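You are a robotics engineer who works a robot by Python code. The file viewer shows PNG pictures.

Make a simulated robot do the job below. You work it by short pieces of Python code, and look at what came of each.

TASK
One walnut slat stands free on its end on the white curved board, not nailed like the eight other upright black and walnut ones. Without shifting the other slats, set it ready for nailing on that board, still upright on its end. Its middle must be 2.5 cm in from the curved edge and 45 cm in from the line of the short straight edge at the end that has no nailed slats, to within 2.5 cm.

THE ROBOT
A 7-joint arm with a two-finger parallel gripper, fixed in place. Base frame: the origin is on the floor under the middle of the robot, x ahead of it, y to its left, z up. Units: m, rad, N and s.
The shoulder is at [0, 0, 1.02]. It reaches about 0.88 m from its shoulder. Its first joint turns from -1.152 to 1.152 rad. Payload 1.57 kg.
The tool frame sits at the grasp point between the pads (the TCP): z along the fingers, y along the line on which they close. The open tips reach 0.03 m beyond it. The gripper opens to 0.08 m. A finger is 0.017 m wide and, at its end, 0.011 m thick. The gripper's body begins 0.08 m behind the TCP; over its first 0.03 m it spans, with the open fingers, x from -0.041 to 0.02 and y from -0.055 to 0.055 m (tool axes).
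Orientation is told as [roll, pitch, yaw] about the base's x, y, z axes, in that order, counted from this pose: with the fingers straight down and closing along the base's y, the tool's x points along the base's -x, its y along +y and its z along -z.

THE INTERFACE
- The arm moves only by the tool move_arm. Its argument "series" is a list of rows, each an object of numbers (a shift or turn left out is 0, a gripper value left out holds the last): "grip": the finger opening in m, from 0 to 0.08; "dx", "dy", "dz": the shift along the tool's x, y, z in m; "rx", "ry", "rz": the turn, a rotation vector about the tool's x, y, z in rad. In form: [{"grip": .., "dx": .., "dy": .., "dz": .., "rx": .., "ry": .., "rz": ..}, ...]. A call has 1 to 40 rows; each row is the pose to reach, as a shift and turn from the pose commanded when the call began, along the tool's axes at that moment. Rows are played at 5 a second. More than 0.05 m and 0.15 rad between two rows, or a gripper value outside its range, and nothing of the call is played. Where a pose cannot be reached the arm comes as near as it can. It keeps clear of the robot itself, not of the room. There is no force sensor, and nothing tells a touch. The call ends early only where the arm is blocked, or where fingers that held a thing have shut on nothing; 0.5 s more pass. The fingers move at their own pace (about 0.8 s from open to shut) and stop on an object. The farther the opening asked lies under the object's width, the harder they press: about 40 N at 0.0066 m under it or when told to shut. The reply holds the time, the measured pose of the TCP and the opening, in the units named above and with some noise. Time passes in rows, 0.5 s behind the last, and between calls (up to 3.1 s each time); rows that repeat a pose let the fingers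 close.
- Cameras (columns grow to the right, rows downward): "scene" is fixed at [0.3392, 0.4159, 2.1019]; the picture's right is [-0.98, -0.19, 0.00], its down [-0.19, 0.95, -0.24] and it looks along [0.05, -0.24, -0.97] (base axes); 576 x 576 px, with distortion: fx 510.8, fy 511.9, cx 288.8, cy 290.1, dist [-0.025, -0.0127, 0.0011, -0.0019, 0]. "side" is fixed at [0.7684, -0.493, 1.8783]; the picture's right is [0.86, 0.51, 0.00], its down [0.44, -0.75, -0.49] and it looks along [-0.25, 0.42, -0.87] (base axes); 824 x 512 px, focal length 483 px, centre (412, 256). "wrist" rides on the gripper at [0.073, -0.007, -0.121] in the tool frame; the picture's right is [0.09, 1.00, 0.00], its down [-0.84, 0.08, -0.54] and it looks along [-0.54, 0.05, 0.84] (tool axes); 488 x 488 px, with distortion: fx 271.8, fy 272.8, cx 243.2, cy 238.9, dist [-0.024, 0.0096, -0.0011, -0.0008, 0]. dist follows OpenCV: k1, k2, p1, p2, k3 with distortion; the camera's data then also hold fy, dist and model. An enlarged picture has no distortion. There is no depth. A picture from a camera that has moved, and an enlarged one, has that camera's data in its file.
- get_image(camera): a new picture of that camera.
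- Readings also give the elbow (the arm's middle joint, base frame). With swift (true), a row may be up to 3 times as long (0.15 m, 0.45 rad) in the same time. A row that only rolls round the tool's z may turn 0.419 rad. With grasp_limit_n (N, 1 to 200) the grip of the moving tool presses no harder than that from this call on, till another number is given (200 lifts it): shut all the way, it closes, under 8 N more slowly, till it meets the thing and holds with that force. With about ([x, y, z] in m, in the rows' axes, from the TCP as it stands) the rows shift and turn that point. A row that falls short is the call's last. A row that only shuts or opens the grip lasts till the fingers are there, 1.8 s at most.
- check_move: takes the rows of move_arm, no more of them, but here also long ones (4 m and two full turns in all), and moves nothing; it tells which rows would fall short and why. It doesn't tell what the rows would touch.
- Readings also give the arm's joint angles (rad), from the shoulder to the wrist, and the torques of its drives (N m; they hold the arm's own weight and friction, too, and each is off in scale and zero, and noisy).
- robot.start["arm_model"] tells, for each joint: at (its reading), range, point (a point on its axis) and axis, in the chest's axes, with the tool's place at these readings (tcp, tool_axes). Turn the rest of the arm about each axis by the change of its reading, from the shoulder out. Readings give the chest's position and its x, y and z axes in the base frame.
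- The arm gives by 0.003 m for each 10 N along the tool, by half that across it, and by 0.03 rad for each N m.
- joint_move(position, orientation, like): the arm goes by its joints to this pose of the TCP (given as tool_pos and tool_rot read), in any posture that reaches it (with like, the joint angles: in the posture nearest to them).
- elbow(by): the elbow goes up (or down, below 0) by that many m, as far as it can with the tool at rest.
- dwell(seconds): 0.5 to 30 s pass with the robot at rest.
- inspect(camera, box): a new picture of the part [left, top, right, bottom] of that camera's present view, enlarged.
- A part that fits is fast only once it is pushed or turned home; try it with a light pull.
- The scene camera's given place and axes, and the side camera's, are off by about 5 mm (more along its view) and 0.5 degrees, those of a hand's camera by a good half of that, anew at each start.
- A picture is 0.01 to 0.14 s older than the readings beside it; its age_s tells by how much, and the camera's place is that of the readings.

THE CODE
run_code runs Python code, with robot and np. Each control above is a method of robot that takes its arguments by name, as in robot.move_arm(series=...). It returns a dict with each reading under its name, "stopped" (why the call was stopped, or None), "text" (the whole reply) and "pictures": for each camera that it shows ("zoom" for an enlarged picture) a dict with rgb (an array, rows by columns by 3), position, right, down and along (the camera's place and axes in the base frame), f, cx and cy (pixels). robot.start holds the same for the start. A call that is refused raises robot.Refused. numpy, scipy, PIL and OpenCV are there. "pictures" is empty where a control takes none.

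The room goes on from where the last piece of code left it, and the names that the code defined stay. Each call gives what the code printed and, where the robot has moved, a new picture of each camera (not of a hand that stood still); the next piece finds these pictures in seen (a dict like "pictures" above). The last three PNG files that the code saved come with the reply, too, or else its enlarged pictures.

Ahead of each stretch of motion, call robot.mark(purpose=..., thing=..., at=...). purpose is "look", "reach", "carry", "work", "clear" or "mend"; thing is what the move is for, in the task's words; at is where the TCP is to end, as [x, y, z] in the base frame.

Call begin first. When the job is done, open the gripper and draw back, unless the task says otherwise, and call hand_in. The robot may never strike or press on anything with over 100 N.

Request:
begin()

```text
The code runs in /workdir/runs/start0.
time: 0.0
tool_pos: [0.3177, -0.223, 1.2317]
tool_rot: [0.001, -0.001, 0.0]
opening: 0.0802
joint angles: [0.614, 0.243, -0.056, 1.213, 0.0, 1.742, -0.614]
joint torques: [0.68, -8.04, -6.39, -2.91, -0.09, 0.0, 0.01]
elbow: [0.0869, -0.0595, 1.3752]
chest position: [0.0005, -0.0, 1.0206]
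chest axes: [[1.0, -0.0002, 0.0], [0.0002, 1.0, 0.0], [0.0, 0.0, 1.0]]
at 0 s; pictures: scene, wrist, side
```

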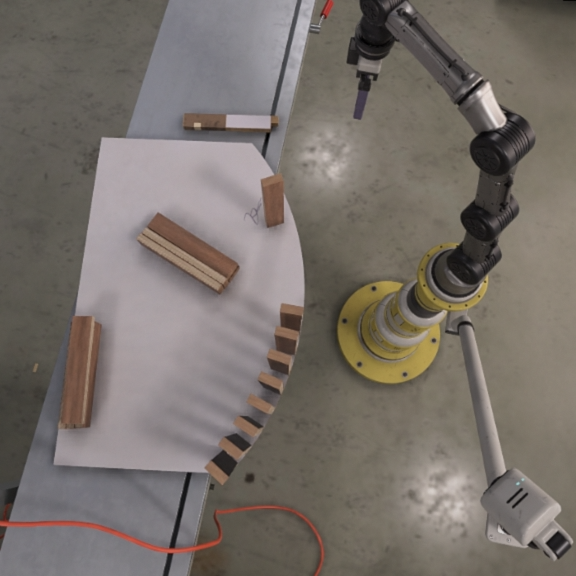

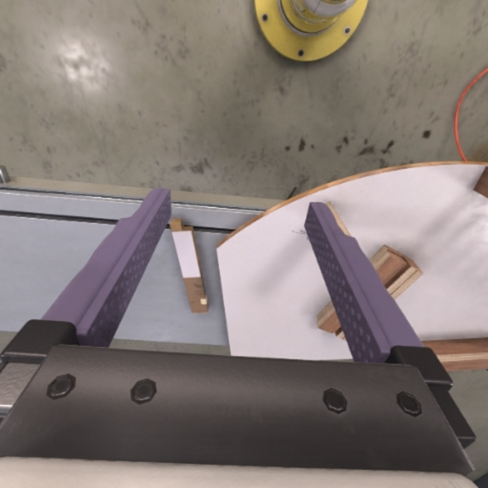

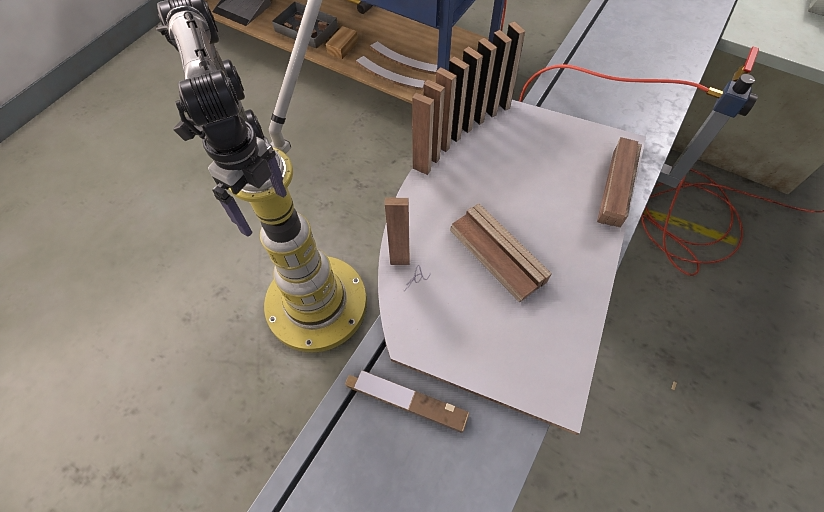

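```python
import json, pickle
from PIL import Image
print({k:(v if k!='pictures' else None) for k,v in robot.start.items()})
for k,p in robot.start['pictures'].items():
    print(k,{a:b for a,b in p.items() if a!='rgb'})
Z={}
def zoom(name,cam,box):
    r=robot.inspect(camera=cam,box=box)
    p=r['pictures']['zoom']; Z[name]=p
    Image.fromarray(p['rgb']).save(name+'.png')
    print(name,p['rgb'].shape,{a:b for a,b in p.items() if a!='rgb'})
    return p
zoom('sc1','scene',[220,130,330,240]);
zoom('si1','side',[345,180,445,280]);
zoom('sc2','scene',[230,270,340,380]);
```

```text
{'stopped': None, 'text': 'time: 0.0\ntool_pos: [0.3177, -0.223, 1.2317]\ntool_rot: [0.001, -0.001, 0.0]\nopening: 0.0802\njoint angles: [0.614, 0.243, -0.056, 1.213, 0.0, 1.742, -0.614]\njoint torques: [0.68, -8.04, -6.39, -2.91, -0.09, 0.0, 0.01]\nelbow: [0.0869, -0.0595, 1.3752]\nchest position: [0.0005, -0.0, 1.0206]\nchest axes: [[1.0, -0.0002, 0.0], [0.0002, 1.0, 0.0], [0.0, 0.0, 1.0]]', 'time': 0.0, 'tool_pos': [0.3177, -0.223, 1.2317], 'tool_rot': [0.001, -0.001, 0.0], 'opening': 0.0802, 'joint angles': [0.614, 0.243, -0.056, 1.213, 0.0, 1.742, -0.614], 'joint torques': [0.68, -8.04, -6.39, -2.91, -0.09, 0.0, 0.01], 'elbow': [0.0869, -0.0595, 1.3752], 'chest position': [0.0005, -0.0, 1.0206], 'chest axes': [[1.0, -0.0002, 0.0], [0.0002, 1.0, 0.0], [0.0, 0.0, 1.0]], 'pictures': None, 'arm_model': {'at': [0.61436, 0.24208, -0.05533, 1.21248, 0.0, 1.74219, -0.61418], 'range': [[-1.11701, 1.11701], [-1.46608, 2.05949], [-0.45379, 1.65806], [0.03491, 2.56563], [-2.86234, 2.86234], [-2.00713, 2.00713], [-3.00197, 3.00197]], 'point': [[0.0, 0.0, -0.118], [0.0, 0.0, 0.0], [0.0362, -0.0255, 0.1794], [0.0873, -0.0616, 0.3557], [0.1581, -0.1115, 0.3998], [0.3171, -0.2237, 0.4334], [0.3171, -0.2237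, 0.3674]], 'axis': [[0.0, 0.0, -1.0], [0.5764, 0.8172, 0.0], [0.5764, 0.8172, 0.0], [0.5764, 0.8172, 0.0], [0.8052, -0.5679, 0.1705], [0.5764, 0.8172, 0.0], [0.0, 0.0, -1.0]], 'slides': [False, False, False, False, False, False, False], 'tcp': [0.3171, -0.2237, 0.2124], 'tool_axes': [[-1.0, 0.0002, 0.0], [0.0002, 1.0, 0.0], [0.0, 0.0, -1.0]]}}
scene {'position': array([0.3392, 0.4159, 2.1019]), 'right': array([-0.9811, -0.1934,  0.    ]), 'down': array([-0.1877,  0.9522, -0.241 ]), 'along': array([ 0.0466, -0.2364, -0.9705]), 'f': 510.8, 'cx': 288.8, 'cy': 290.1, 'fy': 511.9, 'dist': array([-0.025 , -0.0127,  0.0011, -0.0019,  0.    ]), 'model': 'radial', 'age_s': 0.117}
wrist {'position': array([ 0.2425, -0.2298,  1.3536]), 'right': array([-9.400e-02,  9.956e-01, -4.000e-04]), 'down': array([0.8367, 0.0793, 0.5418]), 'along': array([ 0.5394,  0.0506, -0.8405]), 'f': 271.8, 'cx': 243.2, 'cy': 238.9, 'fy': 272.8, 'dist': array([-0.024 ,  0.0096, -0.0011, -0.0008,  0.    ]), 'model': 'radial', 'age_s': 0.017}
side {'position': array([ 0.7684, -0.493 ,  1.8783]), 'right': array([0.8619, 0.5072, 0.    ]), 'down': array([ 0.4429, -0.7527, -0.4872]), 'along': array([-0.2471,  0.4199, -0.8733]), 'f': 482.7, 'cx': 412.0, 'cy': 256.0, 'age_s': 0.089}
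sc1 (576, 576, 3) {'position': array([0.3392, 0.4159, 2.1019]), 'right': array([-0.9811, -0.1934,  0.    ]), 'down': array([-0.1877,  0.9522, -0.241 ]), 'along': array([ 0.0466, -0.2364, -0.9705]), 'f': 2665.8, 'cx': 359.7, 'cy': 836.9, 'age_s': 0.117}
si1 (512, 824, 3) {'position': array([ 0.7684, -0.493 ,  1.8783]), 'right': array([0.8619, 0.5072, 0.    ]), 'down': array([ 0.4429, -0.7527, -0.4872]), 'along': array([-0.2471,  0.4199, -0.8733]), 'f': 2471.6, 'cx': 499.0, 'cy': 389.1, 'age_s': 0.089}
sc2 (576, 576, 3) {'position': array([0.3392, 0.4159, 2.1019]), 'right': array([-0.9811, -0.1934,  0.    ]), 'down': array([-0.1877,  0.9522, -0.241 ]), 'along': array([ 0.0466, -0.2364, -0.9705]), 'f': 2673.8, 'cx': 307.6, 'cy': 105.3, 'age_s': 0.117}
at 0 s; pictures: sc1.png, si1.png, sc2.png
```

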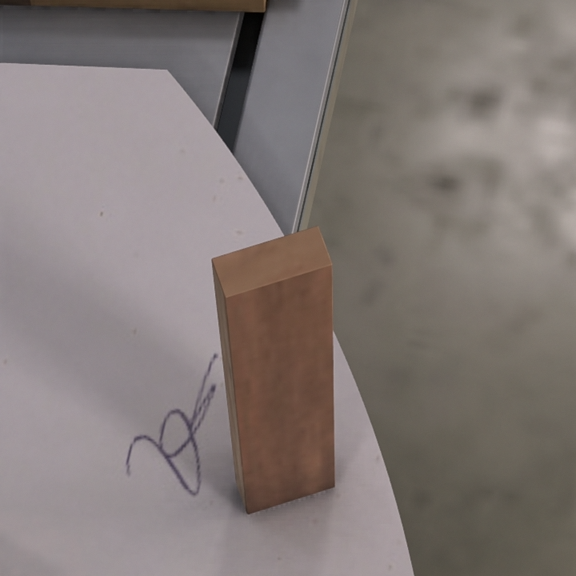

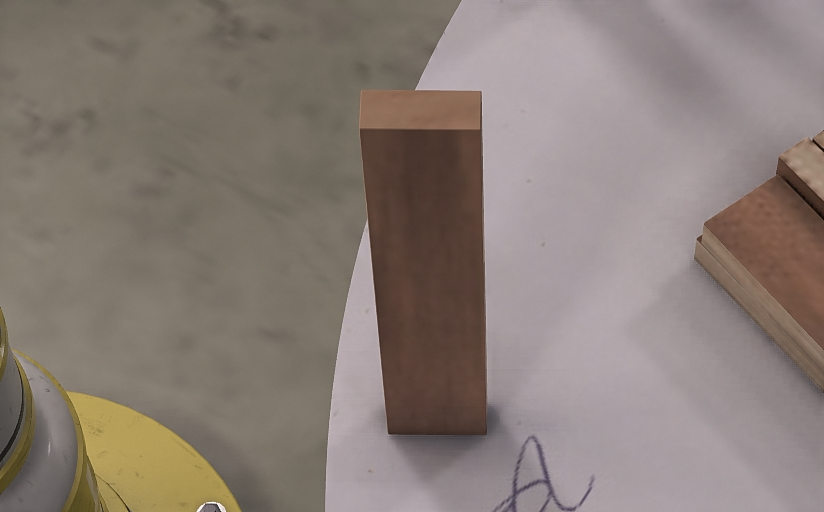

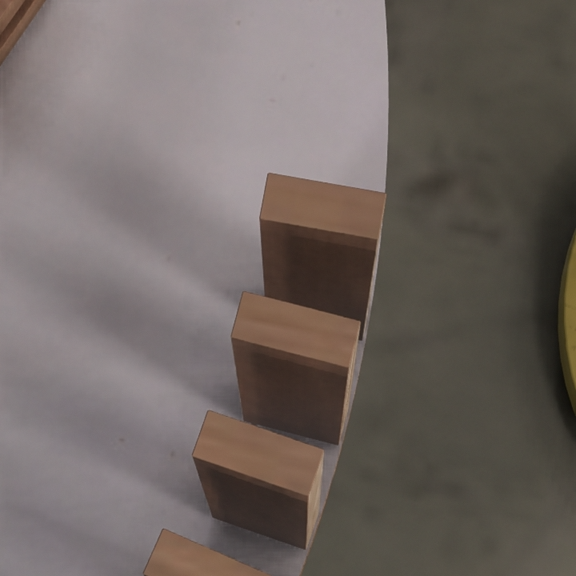

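```python
zoom('si2','side',[380,80,480,180]);
zoom('si3','side',[350,300,450,400]);
zoom('si4','side',[520,360,620,460]);
```

```text
si2 (512, 824, 3) {'position': array([ 0.7684, -0.493 ,  1.8783]), 'right': array([0.8619, 0.5072, 0.    ]), 'down': array([ 0.4429, -0.7527, -0.4872]), 'along': array([-0.2471,  0.4199, -0.8733]), 'f': 2471.6, 'cx': 319.8, 'cy': 901.1, 'age_s': 0.089}
si3 (512, 824, 3) {'position': array([ 0.7684, -0.493 ,  1.8783]), 'right': array([0.8619, 0.5072, 0.    ]), 'down': array([ 0.4429, -0.7527, -0.4872]), 'along': array([-0.2471,  0.4199, -0.8733]), 'f': 2471.6, 'cx': 473.4, 'cy': -225.3, 'age_s': 0.089}
si4 (512, 824, 3) {'position': array([ 0.7684, -0.493 ,  1.8783]), 'right': array([0.8619, 0.5072, 0.    ]), 'down': array([ 0.4429, -0.7527, -0.4872]), 'along': array([-0.2471,  0.4199, -0.8733]), 'f': 2471.6, 'cx': -397.0, 'cy': -532.5, 'age_s': 0.089}
at 0 s; pictures: si2.png, si3.png, si4.png
```

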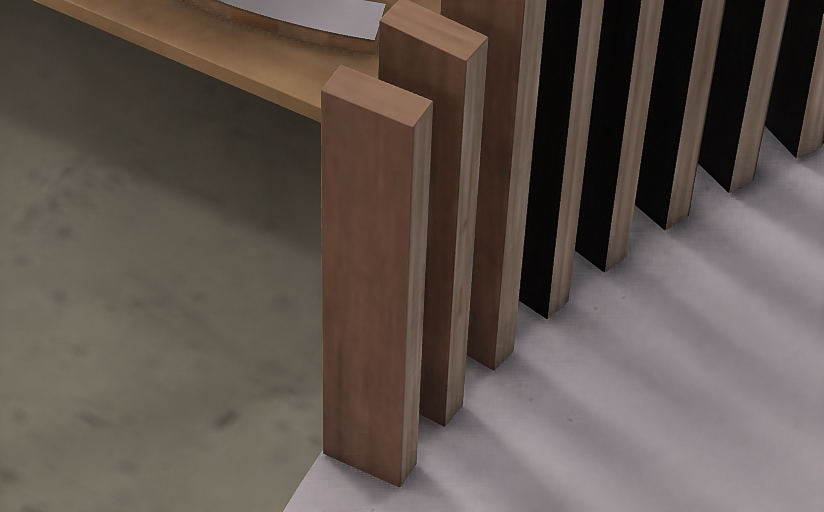

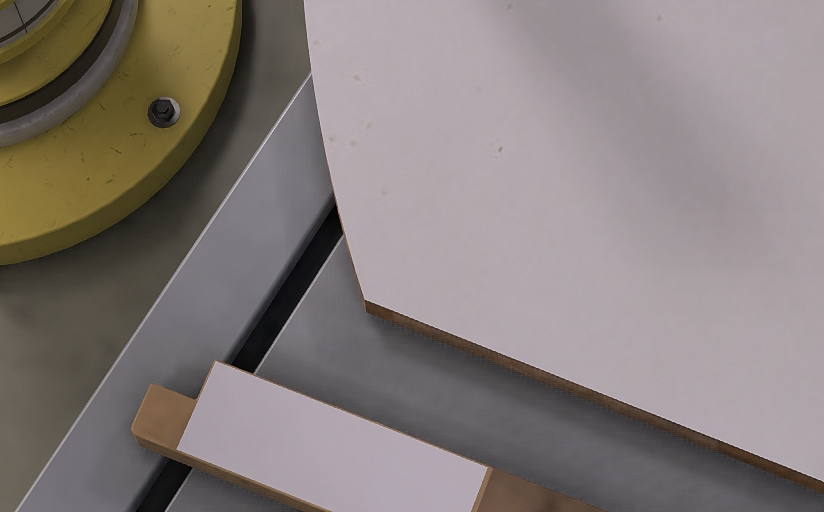

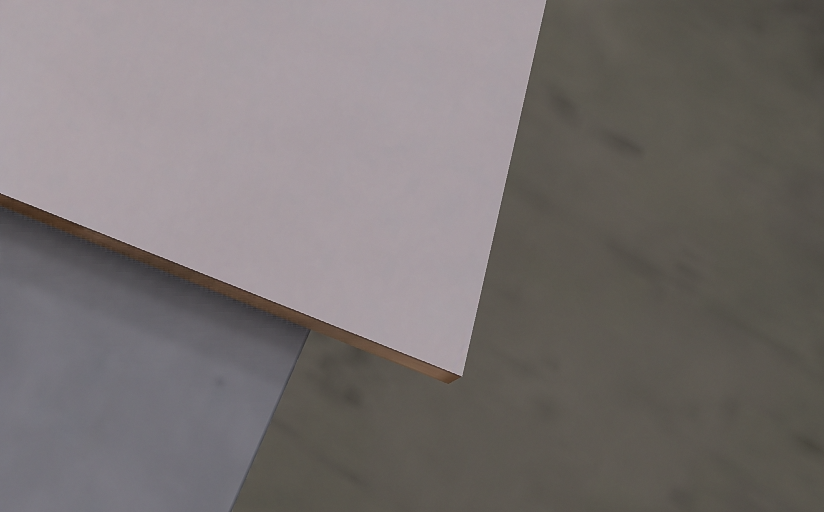

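```python
zoom('sc3','scene',[70,100,170,200]);
zoom('sc4','scene',[30,390,130,490]);
zoom('sc5','scene',[180,390,280,490]);
```

```text
sc3 (576, 576, 3) {'position': array([0.3392, 0.4159, 2.1019]), 'right': array([-0.9811, -0.1934,  0.    ]), 'down': array([-0.1877,  0.9522, -0.241 ]), 'along': array([ 0.0466, -0.2364, -0.9705]), 'f': 2900.0, 'cx': 1251.3, 'cy': 1087.4, 'age_s': 0.117}
sc4 (576, 576, 3) {'position': array([0.3392, 0.4159, 2.1019]), 'right': array([-0.9811, -0.1934,  0.    ]), 'down': array([-0.1877,  0.9522, -0.241 ]), 'along': array([ 0.0466, -0.2364, -0.9705]), 'f': 2885.9, 'cx': 1474.2, 'cy': -562.3, 'age_s': 0.117}
sc5 (576, 576, 3) {'position': array([0.3392, 0.4159, 2.1019]), 'right': array([-0.9811, -0.1934,  0.    ]), 'down': array([-0.1877,  0.9522, -0.241 ]), 'along': array([ 0.0466, -0.2364, -0.9705]), 'f': 2931.0, 'cx': 625.7, 'cy': -572.3, 'age_s': 0.117}
at 0 s; pictures: sc3.png, sc4.png, sc5.png
```

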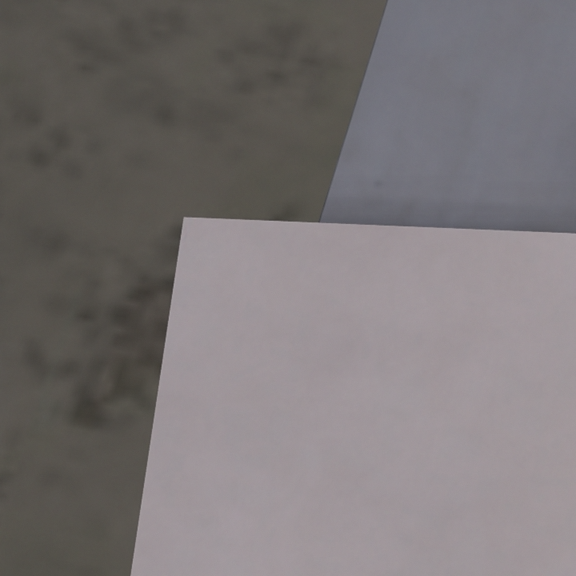

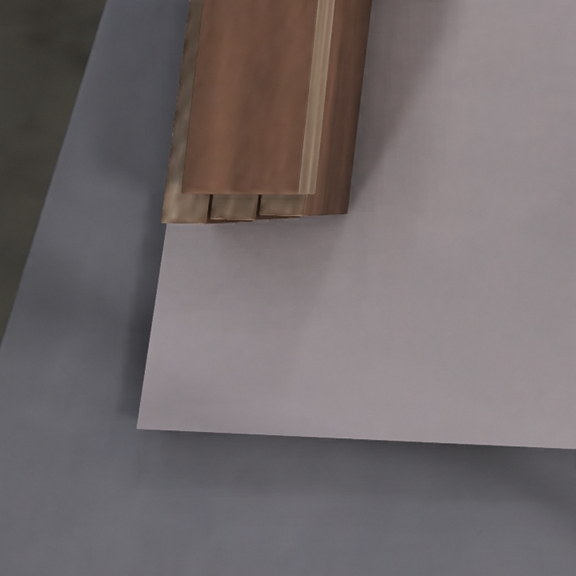

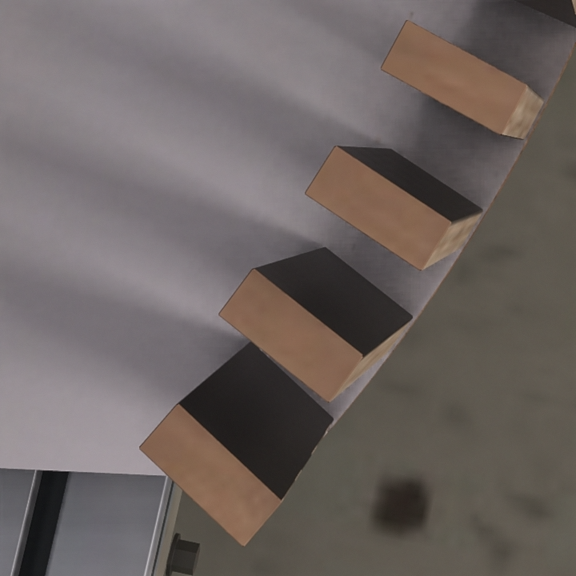

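```python
zoom('si5','side',[440,15,560,125]);
zoom('si6','side',[580,100,680,200]);
zoom('wr1','wrist',[200,150,360,310]);
```

```text
si5 (512, 824, 3) {'position': array([ 0.7684, -0.493 ,  1.8783]), 'right': array([0.8619, 0.5072, 0.    ]), 'down': array([ 0.4429, -0.7527, -0.4872]), 'along': array([-0.2471,  0.4199, -0.8733]), 'f': 2246.9, 'cx': 2.4, 'cy': 1121.7, 'age_s': 0.089}
si6 (512, 824, 3) {'position': array([ 0.7684, -0.493 ,  1.8783]), 'right': array([0.8619, 0.5072, 0.    ]), 'down': array([ 0.4429, -0.7527, -0.4872]), 'along': array([-0.2471,  0.4199, -0.8733]), 'f': 2471.6, 'cx': -704.2, 'cy': 798.7, 'age_s': 0.089}
wr1 (488, 488, 3) {'position': array([ 0.2425, -0.2298,  1.3536]), 'right': array([-9.400e-02,  9.956e-01, -4.000e-04]), 'down': array([0.8367, 0.0793, 0.5418]), 'along': array([ 0.5394,  0.0506, -0.8405]), 'f': 824.6, 'cx': 131.1, 'cy': 270.5, 'age_s': 0.017}
at 0 s; pictures: si5.png, si6.png, wr1.png
```

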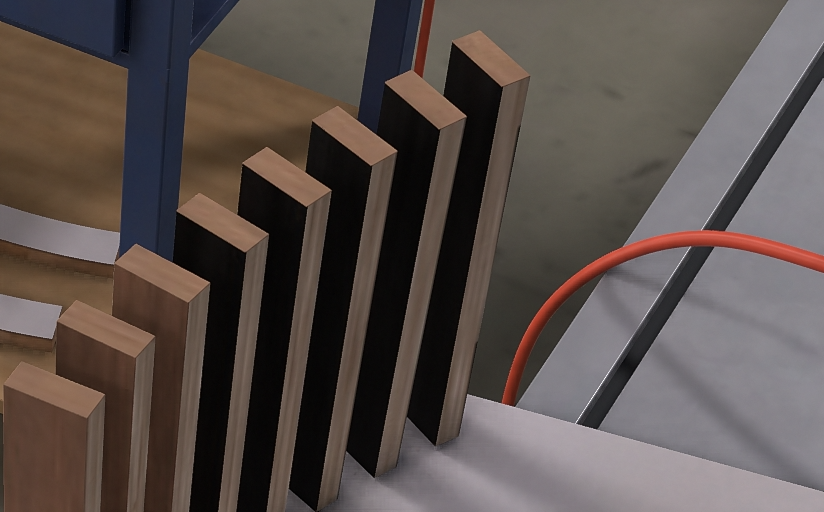

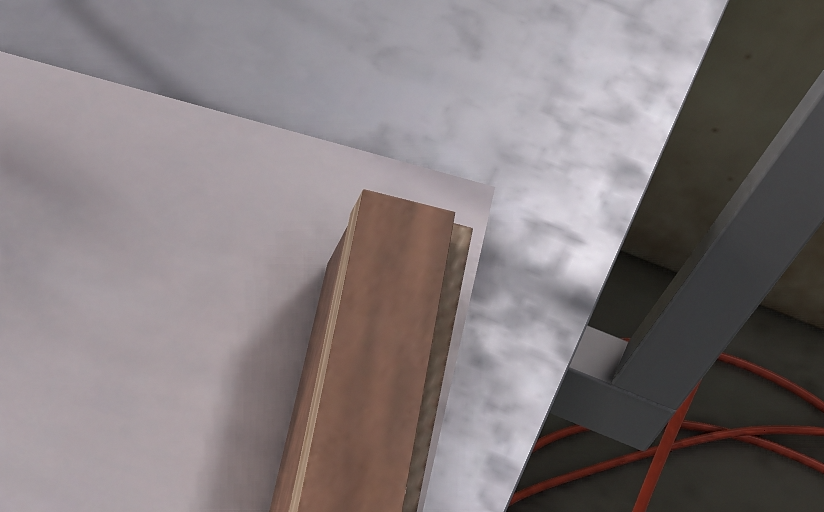

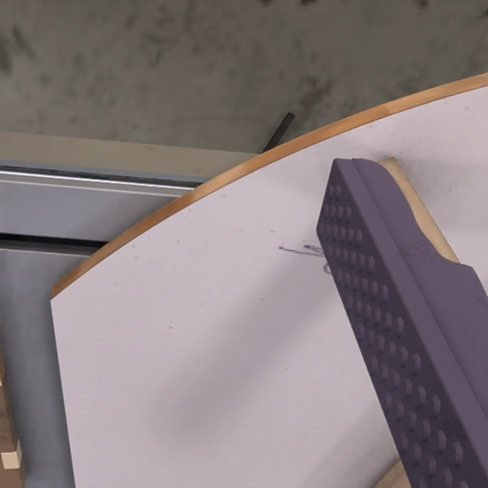

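```python
import cv2
from scipy.spatial.transform import Rotation as Rot
from scipy.optimize import least_squares
np.set_printoptions(precision=4,suppress=True,linewidth=160)
def Rm(p): return np.array([p['right'],p['down'],p['along']],float).T
def nrm(p,uv):
    fy=p.get('fy',p['f'])
    if 'dist' in p and p['dist'] is not None:
        K=np.array([[p['f'],0,p['cx']],[0,fy,p['cy']],[0,0,1]])
        return cv2.undistortPoints(np.array([[uv]],float),K,np.array(p['dist'],float))[0,0]
    return np.array([(uv[0]-p['cx'])/p['f'],(uv[1]-p['cy'])/fy])
def ray(p,uv):
    d=Rm(p)@np.r_[nrm(p,uv),1]; return np.array(p['position']),d/np.linalg.norm(d)
def tri(obs):
    A=np.zeros((3,3));b=np.zeros(3);rs=[]
    for n,uv in obs:
        o,d=ray(Z[n],uv);M=np.eye(3)-np.outer(d,d);A+=M;b+=M@o;rs.append((o,M))
    x=np.linalg.solve(A,b)
    return x,[np.linalg.norm(M@(x-o)) for o,M in rs]
OBS={
'bA':[('sc1',(168,70)),('si3',(365,300)),('wr1',(51,299))],
'bB':[('sc3',(184,217)),('si4',(462,376))],
'bC':[('sc4',(137,429)),('si6',(494,187))],
'f1':[('sc1',(212,259)),('si1',(481,129))],
'f2':[('sc1',(319,227)),('si1',(360,129))],
'f3':[('sc1',(331,264)),('si1',(361,90))],
'f4':[('sc1',(225,297)),('si1',(481,91))],
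'n1a':[('sc2',(268,173)),('si2',(414,127))],
'n1b':[('sc2',(386,194)),('si2',(321,93))],
'n1c':[('sc2',(378,239)),('si2',(340,65))],
'n1d':[('sc2',(260,218)),('si2',(432,101))],
'n2a':[('sc2',(243,292)),('si2',(467,61))],
'n2d':[('sc2',(231,337)),('si2',(488,37))],
'n8a':[('sc5',(179,404)),('si5',(502,87))],
'n8b':[('sc5',(283,500)),('si5',(452,42))],
'n8c':[('sc5',(245,546)),('si5',(480,30))],
'n8d':[('sc5',(139,448)),('si5',(530,76))],
'n7a':[('sc5',(254,268)),('si5',(440,130))],
'n7c':[('sc5',(329,401)),('si5',(412,70))],
'spot':[('sc1',(102,213.5)),('si3',(500,149)),('wr1',(171,327.5))],
}
for k,o in OBS.items():
    x,r=tri(o);print(k,x,np.array(r))
```

```text
bA [ 0.5722 -0.2534  0.8851] [0.0021 0.0031 0.0012]
bB [ 0.9688 -0.1933  0.8878] [0.0023 0.0023]
bC [0.8458 0.6248 0.8885] [0.0034 0.0034]
f1 [ 0.4919 -0.0415  1.1273] [0.0027 0.0027]
f2 [ 0.4529 -0.0636  1.1265] [0.0027 0.0027]
f3 [ 0.4446 -0.0487  1.1272] [0.0022 0.0022]
f4 [ 0.4833 -0.0265  1.1273] [0.0025 0.0025]
n1a [0.3982 0.2084 1.1281] [0.0031 0.0031]
n1b [0.3534 0.2074 1.1265] [0.003 0.003]
n1c [0.3529 0.2249 1.1278] [0.0027 0.0027]
n1d [0.3975 0.2257 1.1281] [0.0028 0.0028]
n2a [0.3984 0.2542 1.128 ] [0.0031 0.0031]
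n2d [0.3993 0.2715 1.1282] [0.003 0.003]
n8a [0.4661 0.5193 1.1296] [0.0035 0.0035]
n8b [0.4279 0.5412 1.1282] [0.0037 0.0037]
n8c [0.4365 0.5567 1.1288] [0.0038 0.0038]
n8d [0.4752 0.5345 1.1298] [0.0033 0.0033]
n7a [0.4523 0.4746 1.1282] [0.0036 0.0036]
n7c [0.42   0.5094 1.1288] [0.0036 0.0036]
spot [ 0.5875 -0.1686  0.8866] [0.0022 0.0026 0.0006]
at 0 s; pictures: none, as the robot has not moved
```

```python
zoom('sc6','scene',[235,215,335,315]);
zoom('si7','side',[350,140,450,240]);
zoom('wr2','wrist',[340,110,488,258]);
def camof(n): return {'sc':0,'si':1,'wr':2}[n[:2]]
def corr(p,c,ci):
    # correction in camera's own axes
    R=Rm(p);U,_,V=np.linalg.svd(R);R=U@V
    return np.array(p['position'])+R@c[ci*6:ci*6+3], R@Rot.from_rotvec(c[ci*6+3:ci*6+6]).as_matrix()
def proj(n,X,c):
    p=Z[n];o,R=corr(p,c,camof(n));q=R.T@(np.array(X)-o)
    return np.array([p['f']*q[0]/q[2]+p['cx'],p['f']*q[1]/q[2]+p['cy']])
def onz(n,uv,z,c):
    p=Z[n];o,R=corr(p,c,camof(n));d=R@np.r_[nrm(p,uv),1];return o+d*(z-o[2])/d[2]
BOT={'f1':[('si1',(486,434))],'f2':[('si1',(388,434))],'f3':[('sc1',(335,488))],'f4':[('sc1',(247,514))],
 'n1a':[('si2',(400,487))],'n1b':[('si2',(323,454))],'n2a':[('si2',(444,427))],'n8a':[('si5',(439,446))],'n7a':[('sc5',(325,247)),('si5',(376,477))]}
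BOARD={'bA','bB','bC','spot'}
def ba():
    keys=list(OBS)
    x0=np.r_[np.zeros(18),0.887,1.128,np.concatenate([tri(OBS[k])[0][:2] for k in keys])]
    sig=np.r_[[.004,.004,.007],[.006]*3,[.004,.004,.007],[.006]*3,[.0025,.0025,.004],[.004]*3]
    def res(x):
        c=x[:18];r=list(c/sig)
        for i,k in enumerate(keys):
            xy=x[20+2*i:22+2*i];z=x[18] if k in BOARD else x[19]
            for n,uv in OBS[k]: r+=list((proj(n,np.r_[xy,z],c)-uv)/1.2)
            for n,uv in BOT.get(k,[]): r+=list((proj(n,np.r_[xy,x[18]],c)-uv)/1.2)
        return np.array(r)
    s=least_squares(res,x0,x_scale=0.01)
    cov=np.linalg.inv(s.jac.T@s.jac);sd=np.sqrt(np.diag(cov))
    P={k:s.x[20+2*i:22+2*i] for i,k in enumerate(keys)}
    print('c',s.x[:18].reshape(3,6),'z',s.x[18:20],sd[18:20],'rms',np.sqrt(np.mean(s.fun[18:]**2)),np.abs(s.fun[18:]).max(),'sd f1',sd[26:28])
    return s.x[:18],s.x[18],s.x[19],P
C,zb,zt,P=ba()
for k in P: print(k,P[k])
```

```text
sc6 (576, 576, 3) {'position': array([0.3392, 0.4159, 2.1019]), 'right': array([-0.9811, -0.1934,  0.    ]), 'down': array([-0.1877,  0.9522, -0.241 ]), 'along': array([ 0.0466, -0.2364, -0.9705]), 'f': 2938.2, 'cx': 309.5, 'cy': 432.2, 'age_s': 0.117}
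si7 (512, 824, 3) {'position': array([ 0.7684, -0.493 ,  1.8783]), 'right': array([0.8619, 0.5072, 0.    ]), 'down': array([ 0.4429, -0.7527, -0.4872]), 'along': array([-0.2471,  0.4199, -0.8733]), 'f': 2471.6, 'cx': 473.4, 'cy': 593.9, 'age_s': 0.089}
wr2 (488, 488, 3) {'position': array([ 0.2425, -0.2298,  1.3536]), 'right': array([-0.094 ,  0.9956, -0.0004]), 'down': array([0.8367, 0.0793, 0.5418]), 'along': array([ 0.5394,  0.0506, -0.8405]), 'f': 875.1, 'cx': -313.0, 'cy': 421.8, 'age_s': 0.017}
c [[-0.0026 -0.0003 -0.0009  0.002   0.0051 -0.0005]
 [-0.0007 -0.0019  0.0007  0.0004 -0.008   0.0005]
 [-0.0005 -0.0006  0.0003  0.001  -0.0008 -0.0008]] z [0.8916 1.1307] [0.0049 0.0041] rms 1.0680731466960305 7.368863942422811 sd f1 [0.0025 0.0023]
bA [ 0.5663 -0.2552]
bB [ 0.9609 -0.1953]
bC [0.837  0.6189]
f1 [ 0.487  -0.0442]
f2 [ 0.4483 -0.0665]
f3 [ 0.4399 -0.0514]
f4 [ 0.4786 -0.0295]
n1a [0.393 0.205]
n1b [0.3486 0.2037]
n1c [0.3481 0.2214]
n1d [0.3926 0.2222]
n2a [0.3932 0.2506]
n2d [0.3944 0.2679]
n8a [0.4619 0.5154]
n8b [0.4224 0.5368]
n8c [0.431  0.5524]
n8d [0.4699 0.5306]
n7a [0.4469 0.4706]
n7c [0.4146 0.5053]
spot [ 0.5815 -0.1711]
at 0 s; pictures: sc6.png, si7.png, wr2.png
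```

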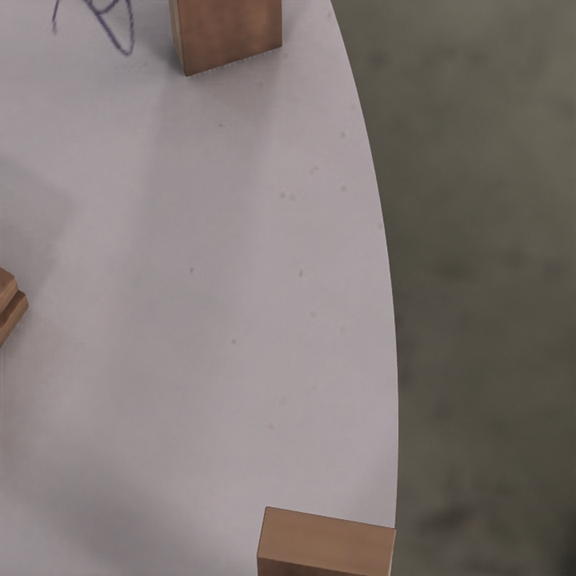

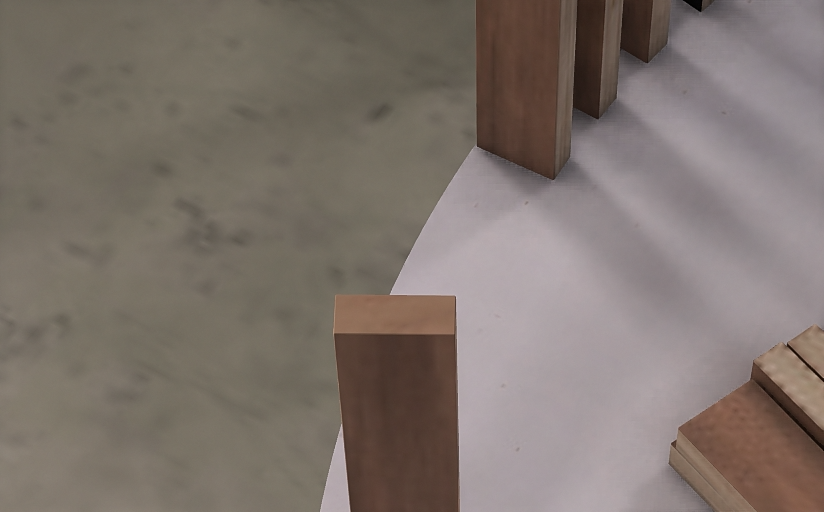

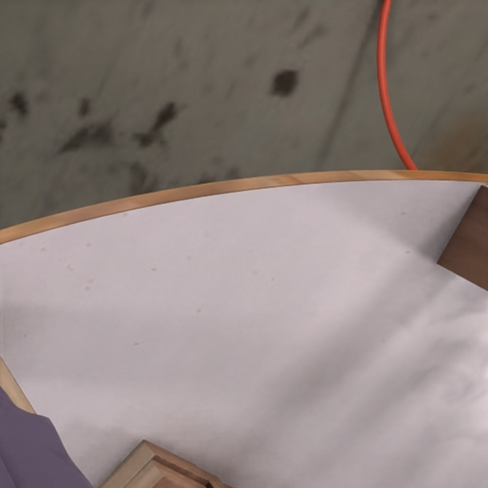

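```python
for k in OBS:
    z=zb if k in BOARD else zt
    print(k,[(n,np.round(proj(n,np.r_[P[k],z],C)-uv,1)) for n,uv in OBS[k]],[(n,np.round(proj(n,np.r_[P[k],zb],C)-uv,1)) for n,uv in BOT.get(k,[])])
for uv in [(301,273),(233.5,341.5),(191,270)]:
    X=onz('sc6',uv,zb,C);print(X,proj('wr2',X,C),proj('si7',X,C))
for k in ['n1a','n1b']: print(proj('wr2',np.r_[P[k],zb],C))
```

```text
bA [('sc1', array([-0.8, -0.2])), ('si3', array([-0.8, -0.6])), ('wr1', array([-0.1,  0.6]))] []
bB [('sc3', array([0.1, 0.3])), ('si4', array([-0. ,  0.2]))] []
bC [('sc4', array([ 1.1, -0.4])), ('si6', array([ 1.6, -0.8]))] []
f1 [('sc1', array([0. , 0.5])), ('si1', array([-1.1, -0.2]))] [('si1', array([1.2, 0.8]))]
f2 [('sc1', array([-0.7, -0.5])), ('si1', array([-1.1, -0.8]))] [('si1', array([0.8, 0.1]))]
f3 [('sc1', array([0.8, 0.4])), ('si1', array([ 0.3, -0.1]))] [('sc1', array([-0.7, -0.8]))]
f4 [('sc1', array([ 0.1, -0.1])), ('si1', array([-0.1,  0.2]))] [('sc1', array([-0.2,  0.5]))]
n1a [('sc2', array([0.5, 0.5])), ('si2', array([-0.6,  0.1]))] [('si2', array([1.1, 0.8]))]
n1b [('sc2', array([ 0.3, -1.1])), ('si2', array([-0.1, -2. ]))] [('si2', array([1.1, 0.6]))]
n1c [('sc2', array([ 0.8, -0.2])), ('si2', array([0.9, 0.1]))] []
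n1d [('sc2', array([0.6, 0.1])), ('si2', array([0.6, 0.4]))] []
n2a [('sc2', array([ 0.7, -0.1])), ('si2', array([-0.5, -0. ]))] [('si2', array([1.6, 0.2]))]
n2d [('sc2', array([0.3, 0.1])), ('si2', array([0.3, 0.3]))] []
n8a [('sc5', array([-3.3, -0.3])), ('si5', array([2.5, 2.3]))] [('si5', array([-8.8, -5.2]))]
n8b [('sc5', array([-0.1, -0.2])), ('si5', array([ 0. , -0.5]))] []
n8c [('sc5', array([-0.1,  0.1])), ('si5', array([-0.2,  0.2]))] []
n8d [('sc5', array([0.9, 0.5])), ('si5', array([1. , 1.7]))] []
n7a [('sc5', array([-0.1,  0.3])), ('si5', array([ 0.2, -0.6]))] [('sc5', array([-0.2,  0.1])), ('si5', array([-1. ,  1.6]))]
n7c [('sc5', array([0.1, 0.1])), ('si5', array([0.1, 0.4]))] []
spot [('sc1', array([-0.1,  0.3])), ('si3', array([0.1, 0.4])), ('wr1', array([-0. , -0.7]))] []
[0.4114 0.0488 0.8916] [153.2081 269.862 ] [425.3615 420.0663]
[0.4338 0.0845 0.8916] [198.1531 311.3602] [503.8642 386.0997]
[0.4581 0.0567 0.8916] [136.0217 344.4567] [518.5708 449.9903]
[435.3771 264.1636]
[479.3578 186.1664]
at 0 s; pictures: none, as the robot has not moved
```

```python
BOT.pop('n8a')
OBS['s1']=[('sc6',(301,273)),('wr2',(154,269))]
OBS['s2']=[('sc6',(233.5,341.5)),('wr2',(199,311)),('si7',(504,385.5))]
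OBS['s3']=[('sc6',(191,270)),('wr2',(136,343.5)),('si7',(518,449))]
BOARD|={'s1','s2','s3'}
BOT['n1a'].append(('wr2',(437,263)))
C,zb,zt,P=ba()
def edge_pts(n,rows,xr,sign):
    g=Z[n]['rgb'].astype(float)[...,2];out=[]
    for v in rows:
        l=cv2.GaussianBlur(g,(0,0),1)[v];d=np.gradient(l)*sign
        a,b=xr(v);i=a+np.argmax(d[a:b])
        off=0.5*(d[i-1]-d[i+1])/(d[i-1]-2*d[i]+d[i+1])
        out.append(onz(n,(i+off,v),zb,C)[:2])
    return out
E=edge_pts('sc6',range(5,520,15),lambda v:(320,420),-1)+edge_pts('sc1',range(80,220,15),lambda v:(int(168+(v-70)*0.72)-10,int(168+(v-70)*0.72)+12),-1)+edge_pts('sc1',range(350,570,15),lambda v:(338,430),-1)+edge_pts('si3',range(5,290,15),lambda v:(int(303+v*0.17)-8,int(303+v*0.2)+8),1)
E=np.array(E)
s=least_squares(lambda x:np.hypot(*(E-x[:2]).T)-x[2],[1,0.2,0.6],loss='soft_l1',f_scale=0.001)
print(s.x,np.round(s.fun*1000,1))
cc,RR=s.x[:2],s.x[2]
u=(P['bB']-P['bA']);print('short edge',np.linalg.norm(u));u/=np.linalg.norm(u);nv=np.array([-u[1],u[0]])
print('u',u,'long',P['bC']-P['bB'],np.linalg.norm(P['bC']-P['bB']),(P['bC']-P['bB'])@u)
F=np.mean([P[k] for k in['f1','f2','f3','f4']],0);N1=np.mean([P['n1'+k] for k in 'abcd'],0)
for nm,X in [('free',F),('n1',N1)]: print(nm,X,'from line',(X-P['bA'])@nv,'from curve',RR-np.linalg.norm(X-cc))
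w=(P['f1']+P['f4']-P['f2']-P['f3'])/2;t=(P['f4']+P['f3']-P['f1']-P['f2'])/2
print('w',np.linalg.norm(w),np.degrees(np.arctan2(w[1],w[0])),'t',np.linalg.norm(t),np.degrees(np.arctan2(t[1],t[0])))
w1=(P['n1a']+P['n1d']-P['n1b']-P['n1c'])/2;print('n1 ang',np.degrees(np.arctan2(w1[1],w1[0])))
EB=np.c_[(E-P['bA'])@nv,(E-P['bA'])@u];print(EB[np.argsort(EB[:,0])][::3])
s2=least_squares(lambda X:[(X-P['bA'])@nv-0.45,RR-np.linalg.norm(X-cc)-0.025],N1)
T=s2.x;print('T',T,np.degrees(np.arctan2(*(cc-T)[::-1])),'dist n1',np.linalg.norm(T-N1))
```

```text
c [[-0.0019 -0.0001 -0.0016  0.002   0.0038 -0.0014]
 [-0.0017 -0.0022 -0.0003 -0.001  -0.0061 -0.0007]
 [-0.0005 -0.0002  0.0016  0.0003 -0.0017 -0.0007]] z [0.8906 1.1298] [0.0044 0.0035] rms 0.4372642634172713 1.7307667183319118 sd f1 [0.0024 0.0022]
[0.9835 0.2253 0.6357] [ 0.  -0.   0.  -0.   0.   0.   0.   0.   0.   0.  -0.  -0.   0.   0.1  0.   0.   0.   0.1  0.   0.1  0.   0.   0.   0.   0.  -0.   0.1  0.   0.   0.  -0.
 -0.  -0.  -0.  -0.  -0.3 -0.3 -0.2  0.7 -0.2 -0.3 -0.2 -0.2 -0.2 -0.2 -0.1 -0.1 -0.1 -0.1 -0.1 -0.  -0.1 -0.1 -0.1 -0.  -0.1 -0.  -0.  -0.  -0.1  0.2  0.2
  0.2  0.1  0.1  0.1  0.1  0.1  0.1  0.1  0.1  0.   0.1  0.2  0.3  0.3 -0.1 -0.1 -0.1]
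short edge 0.3998597242539006
u [0.9886 0.1509] long [-0.1247  0.8156] 0.8251118583745881 -0.00023785100225021555
free [ 0.4645 -0.0481] from line 0.2207352797784224 from curve 0.04911945231282666
n1 [0.3714 0.2131] from line 0.493029829313049 from curve 0.02350255483492414
w 0.04460780518486206 29.859187178560823 t 0.01723037456561978 119.60807344012807
n1 ang 1.428827710373516
[[ 0.0056 -0.0046]
 [ 0.0137 -0.0113]
 [ 0.0238 -0.0199]
 [ 0.0346 -0.0279]
 [ 0.0456 -0.0358]
 [ 0.0539 -0.0413]
 [ 0.0626 -0.0475]
 [ 0.0742 -0.055 ]
 [ 0.0861 -0.0623]
 [ 0.1045 -0.0729]
 [ 0.1567 -0.0985]
 [ 0.18   -0.1082]
 [ 0.2002 -0.1159]
 [ 0.2108 -0.1194]
 [ 0.2211 -0.1229]
 [ 0.2337 -0.1267]
 [ 0.2418 -0.129 ]
 [ 0.2556 -0.1327]
 [ 0.2693 -0.136 ]
 [ 0.2898 -0.1405]
 [ 0.3101 -0.1441]
 [ 0.3303 -0.1471]
 [ 0.3504 -0.1494]
 [ 0.3703 -0.151 ]
 [ 0.3901 -0.152 ]
 [ 0.4098 -0.1524]
 [ 0.4294 -0.1522]]
T [0.3752 0.1702] 5.180285342701976 dist n1 0.04311152539886351
at 0 s; pictures: none, as the robot has not moved
```

```python
R0=np.diag([-1.,1.,-1.])
def Ryaw(y): return Rot.from_euler('z',y).as_matrix()@R0
cmd={'p':np.array([0.3174,-0.2234,1.2320]),'R':Ryaw(0)}
def rows_for(poses,grip=None):
    out=[]
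    for i,(p,R) in enumerate(poses):
        d=cmd['R'].T@(np.array(p)-cmd['p']);r=Rot.from_matrix(cmd['R'].T@R).as_rotvec()
        row=dict(dx=float(d[0]),dy=float(d[1]),dz=float(d[2]),rx=float(r[0]),ry=float(r[1]),rz=float(r[2]))
        if grip is not None: row['grip']=float(grip[i] if np.ndim(grip) else grip)
        out.append(row)
    return out
def mj(s): return 10*s**3-15*s**4+6*s**5
def line(p1,R1,n,p0=None,Ra=None):
    p0=cmd['p'] if p0 is None else np.array(p0);Ra=cmd['R'] if Ra is None else Ra
    rv=Rot.from_matrix(Ra.T@R1).as_rotvec()
    return [(p0+(np.array(p1)-p0)*mj(i/n),Ra@Rot.from_rotvec(rv*mj(i/n)).as_matrix()) for i in range(1,n+1)]
def go(poses,grip=None,**kw):
    r=robot.move_arm(series=rows_for(poses,grip),**kw)
    cmd['p']=np.array(poses[-1][0]);cmd['R']=poses[-1][1]
    print(r['text']);print('stopped',r['stopped'],'cmd',cmd['p'])
    return r
yawG=np.radians(29.75-90);yawT=np.radians(5.2-90)
zg=zt-0.02
plan=[(np.r_[F,1.18],Ryaw(yawG)),(np.r_[F,zg],Ryaw(yawG)),(np.r_[F,zg+0.025],Ryaw(yawG)),(np.r_[T,zg+0.025],Ryaw(yawT)),(np.r_[T,zg],Ryaw(yawT)),(np.r_[T,1.23],Ryaw(yawT))]
print(robot.check_move(series=rows_for(plan))['text'])
```

```text
every row is in reach
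at 0 s; pictures: scene, wrist, side
```

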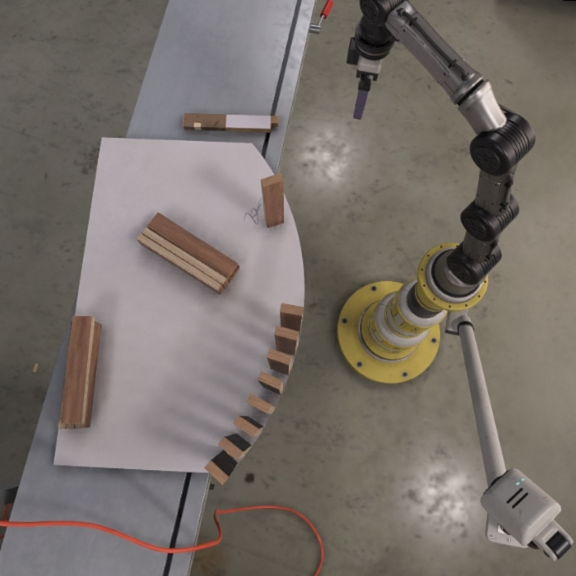

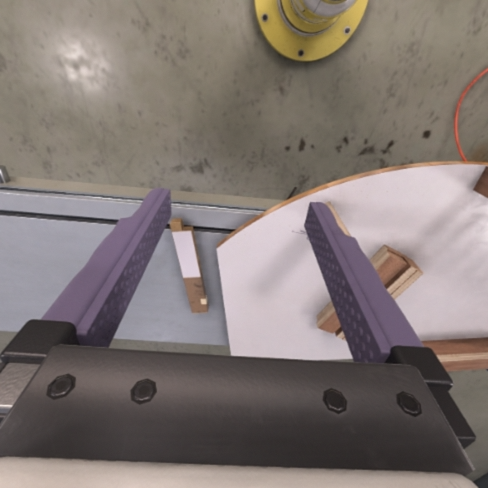

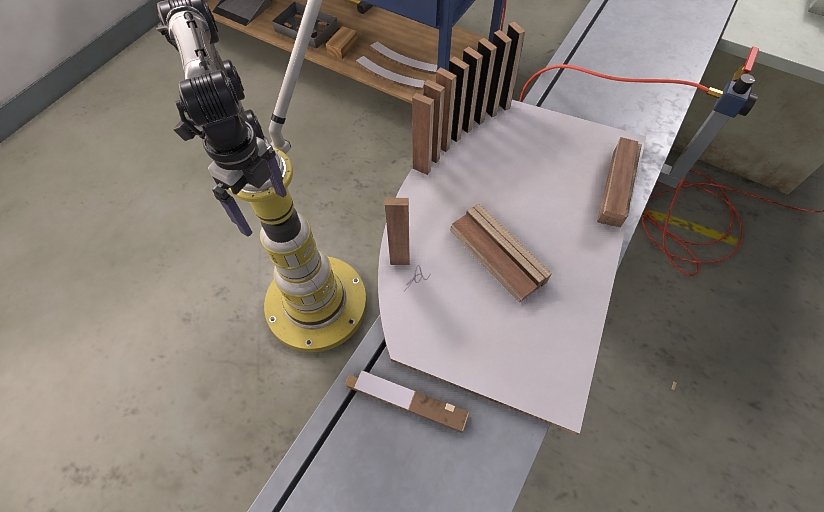

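```python
robot.mark(purpose='reach',thing='the free walnut slat',at=[float(F[0]),float(F[1]),float(zg)])
n=15
ps=line(np.r_[F,1.18],Ryaw(yawG),n)
z0=cmd['p'][2]
for i,(p,R) in enumerate(ps): p[2]=z0+(1.18-z0)*mj(((i+1)/n)**1.7)
r=go(ps,0.08)
```

```text
time: 3.2
tool_pos: [0.4641, -0.0463, 1.181]
tool_rot: [-0.006, -0.004, -1.055]
opening: 0.0802
joint angles: [0.098, 0.445, -0.024, 1.051, -0.005, 1.674, 0.955]
joint torques: [0.74, -10.72, -7.75, -3.34, -0.08, 0.01, 0.03]
elbow: [0.183, -0.0204, 1.3446]
joints allow a turn about the tool's z of: [1.92, -3.84]
chest position: [0.0005, -0.0, 1.0206]
chest axes: [[1.0, 0.0, 0.0], [0.0, 1.0, 0.0], [0.0, 0.0, 1.0]]
stopped None cmd [ 0.4645 -0.0481  1.18  ]
at 3 s; pictures: scene, wrist, side
```

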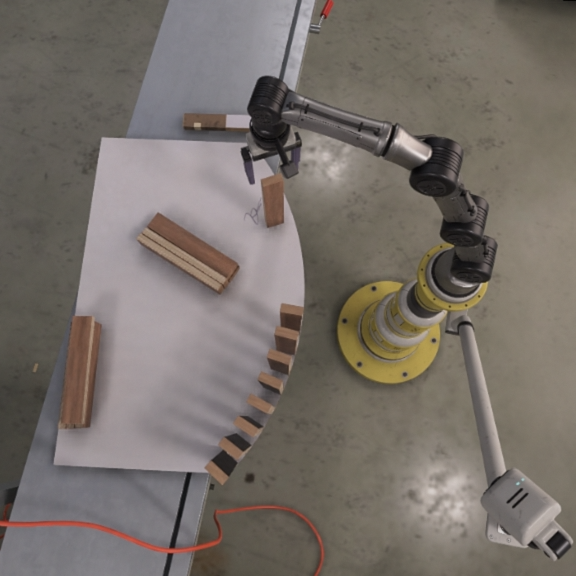

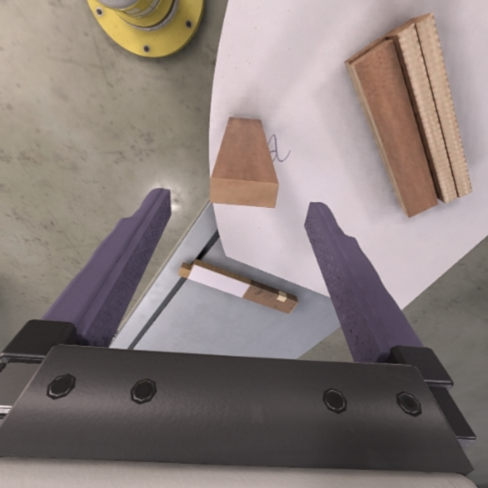

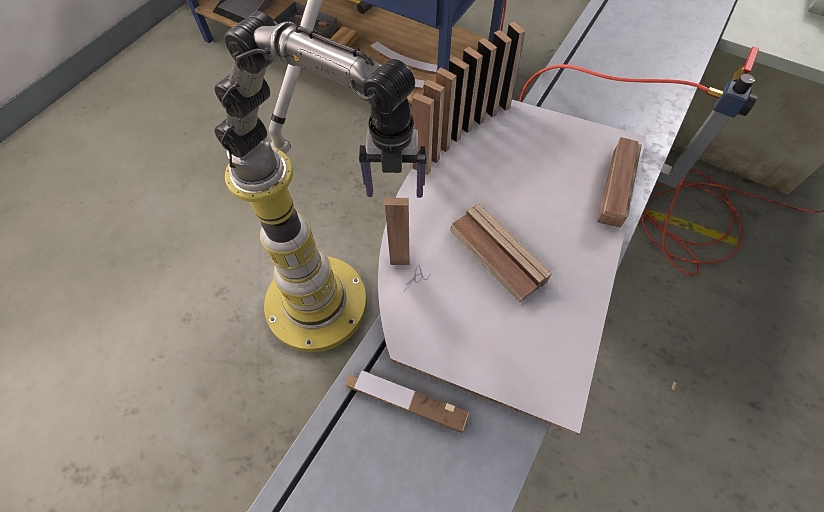

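```python
zoom('wr3','wrist',[140,90,340,290]);
zoom('sc7','scene',[222,135,322,235]);
zoom('si8','side',[345,150,445,236]);
```

```text
wr3 (488, 488, 3) {'position': array([0.422 , 0.0143, 1.3022]), 'right': array([ 0.8205,  0.5716, -0.0053]), 'down': array([ 0.4827, -0.688 ,  0.5419]), 'along': array([ 0.306 , -0.4472, -0.8404]), 'f': 658.5, 'cx': 251.4, 'cy': 362.9, 'age_s': 0.041}
sc7 (576, 576, 3) {'position': array([0.3392, 0.4159, 2.1019]), 'right': array([-0.9811, -0.1934,  0.    ]), 'down': array([-0.1877,  0.9522, -0.241 ]), 'along': array([ 0.0466, -0.2364, -0.9705]), 'f': 2931.0, 'cx': 383.8, 'cy': 891.3, 'age_s': 0.108}
si8 (512, 824, 3) {'position': array([ 0.7684, -0.493 ,  1.8783]), 'right': array([0.8619, 0.5072, 0.    ]), 'down': array([ 0.4429, -0.7527, -0.4872]), 'along': array([-0.2471,  0.4199, -0.8733]), 'f': 2874.0, 'cx': 513.2, 'cy': 631.1, 'age_s': 0.079}
at 3 s; pictures: wr3.png, sc7.png, si8.png
```

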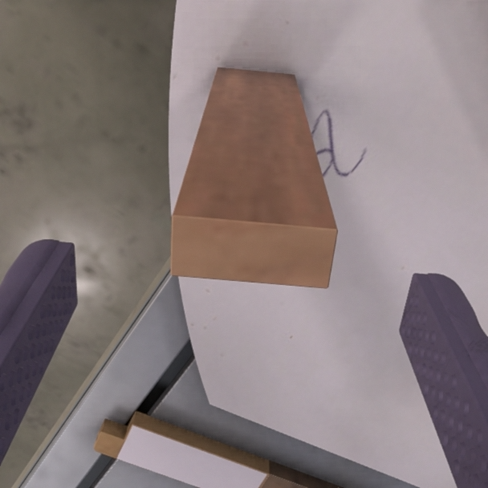

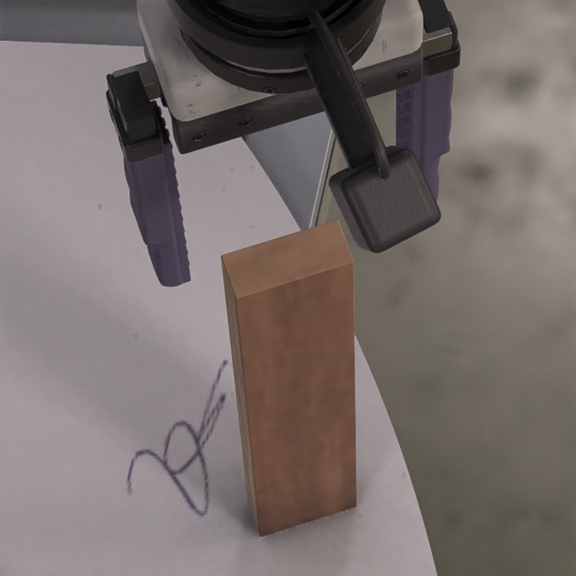

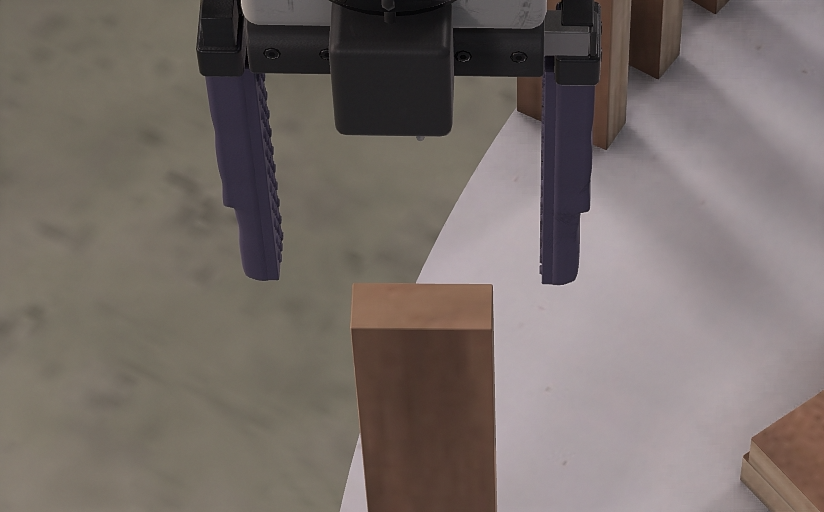

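```python
rd=[robot.get_image(camera='wrist') for _ in range(6)]
print([ (q.get('tool_pos'),q.get('tool_rot'),q['pictures']['wrist']['position']) for q in rd])
tp=np.array(r['tool_pos']);tR=Rot.from_euler('xyz',r['tool_rot']).as_matrix()@R0
for k,uv in {'f3':(173,214),'f4':(337,229),'f1':(328,288),'f2':(171,275),'bA':(210,404),'spot':(291.5,338)}.items():
    print(k,proj('wr3',np.r_[P[k],zb if k in BOARD else zt],C)-uv)
    OBS[k].append(('wr3',uv))
BOT['f3'].append(('wr3',(219,68)));BOT['f4'].append(('wr3',(295,75)))
TIPS=[('wr3',(74,243),1,-1),('wr3',(77,303),-1,-1),('wr3',(414,274),1,1),('wr3',(400,331),-1,1),('si8',(279,280),-1,-1),('si8',(542,284),-1,1),('sc7',(190,281),1,1)]
for n_,uv,a,b in TIPS: print(n_,proj(n_,tp+tR@[a*.0085,b*.0405,.03],C)-uv)
C,zb,zt,P=ba()
F2=np.mean([P[k] for k in['f1','f2','f3','f4']],0);print(F2,F)
for n_,uv,a,b in TIPS: print(n_,proj(n_,tp+tR@[a*.0085,b*.0405,.03],C)-uv)
```

```text
[(None, None, array([0.422 , 0.0143, 1.3022])), (None, None, array([0.422 , 0.0143, 1.3022])), (None, None, array([0.422 , 0.0143, 1.3022])), (None, None, array([0.422 , 0.0143, 1.3022])), (None, None, array([0.422 , 0.0143, 1.3022])), (None, None, array([0.422 , 0.0143, 1.3022]))]
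f3 [2.7906 6.2748]
f4 [1.509  5.7993]
f1 [1.0262 2.5862]
f2 [2.8601 3.3944]
bA [1.3553 2.1253]
spot [0.7344 1.1343]
wr3 [18.8419 -3.6895]
wr3 [18.3074 -1.1111]
wr3 [ 8.708  -6.1204]
wr3 [ 7.6273 -3.5013]
si8 [11.275   2.3404]
si8 [8.5165 2.6622]
sc7 [-5.696  9.606]
c [[-0.0023  0.0003 -0.0011  0.0018  0.0037 -0.0015]
 [-0.0009 -0.0033  0.0007 -0.0011 -0.0061 -0.0008]
 [ 0.0009  0.0002  0.0023 -0.0001 -0.0014 -0.0015]] z [0.8911 1.1302] [0.0036 0.003 ] rms 0.44972455857544763 1.7496081598562796 sd f1 [0.0009 0.0011]
[ 0.4647 -0.047 ] [ 0.4645 -0.0481]
wr3 [12.4951 -6.5452]
wr3 [12.2665 -3.551 ]
wr3 [ 3.966  -8.5041]
wr3 [ 3.0167 -5.5267]
si8 [8.73   5.2193]
si8 [6.266  5.5947]
sc7 [-4.5516  7.3018]
at 3 s; pictures: none, as the robot has not moved
```

```python
def fit_tips():
    def res(x):
        Rt=Rot.from_euler('z',x[3]).as_matrix()@tR
        return np.concatenate([proj(n_,x[:3]+Rt@[a*x[4],b*x[5],0],C)-uv for n_,uv,a,b in TIPS])
    s=least_squares(res,np.r_[tp+tR@[0,0,.03],0,.0085,.04],x_scale=0.01);print(s.x,s.fun);return s.x
xt=fit_tips()
print('tip centre',xt[:3],'by reading',tp+tR@[0,0,.03])
print('slat top in tool axes from tips',cmd['R'].T@(np.r_[F2,zt]-xt[:3]))
w=(P['f1']+P['f4']-P['f2']-P['f3'])/2;print(np.degrees(np.arctan2(w[1],w[0])),np.linalg.norm(w))
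# tool orientation from the wrist camera's axes
Rc0=Rm(robot.start['pictures']['wrist']);Rc1=Rm(Z['wr3'])
print(Rot.from_matrix(Rc1@Rc0.T).as_euler('xyz'),yawG)
```

```text
[ 0.4625 -0.0478  1.1539 -0.0024  0.0081  0.0409] [-0.2107  0.1062 -0.0219  0.5311 -0.8071 -0.6115 -1.1172 -0.2236  0.2529 -0.8416  1.099   0.0954 -1.5625  0.0645]
tip centre [ 0.4625 -0.0478  1.1539] by reading [ 0.464  -0.0465  1.151 ]
slat top in tool axes from tips [-0.0004  0.0024  0.0238]
29.835582685857634 0.04458493914496314
[-0.0049 -0.0006 -1.0566] -1.0515608743265836
at 3 s; pictures: none, as the robot has not moved
```

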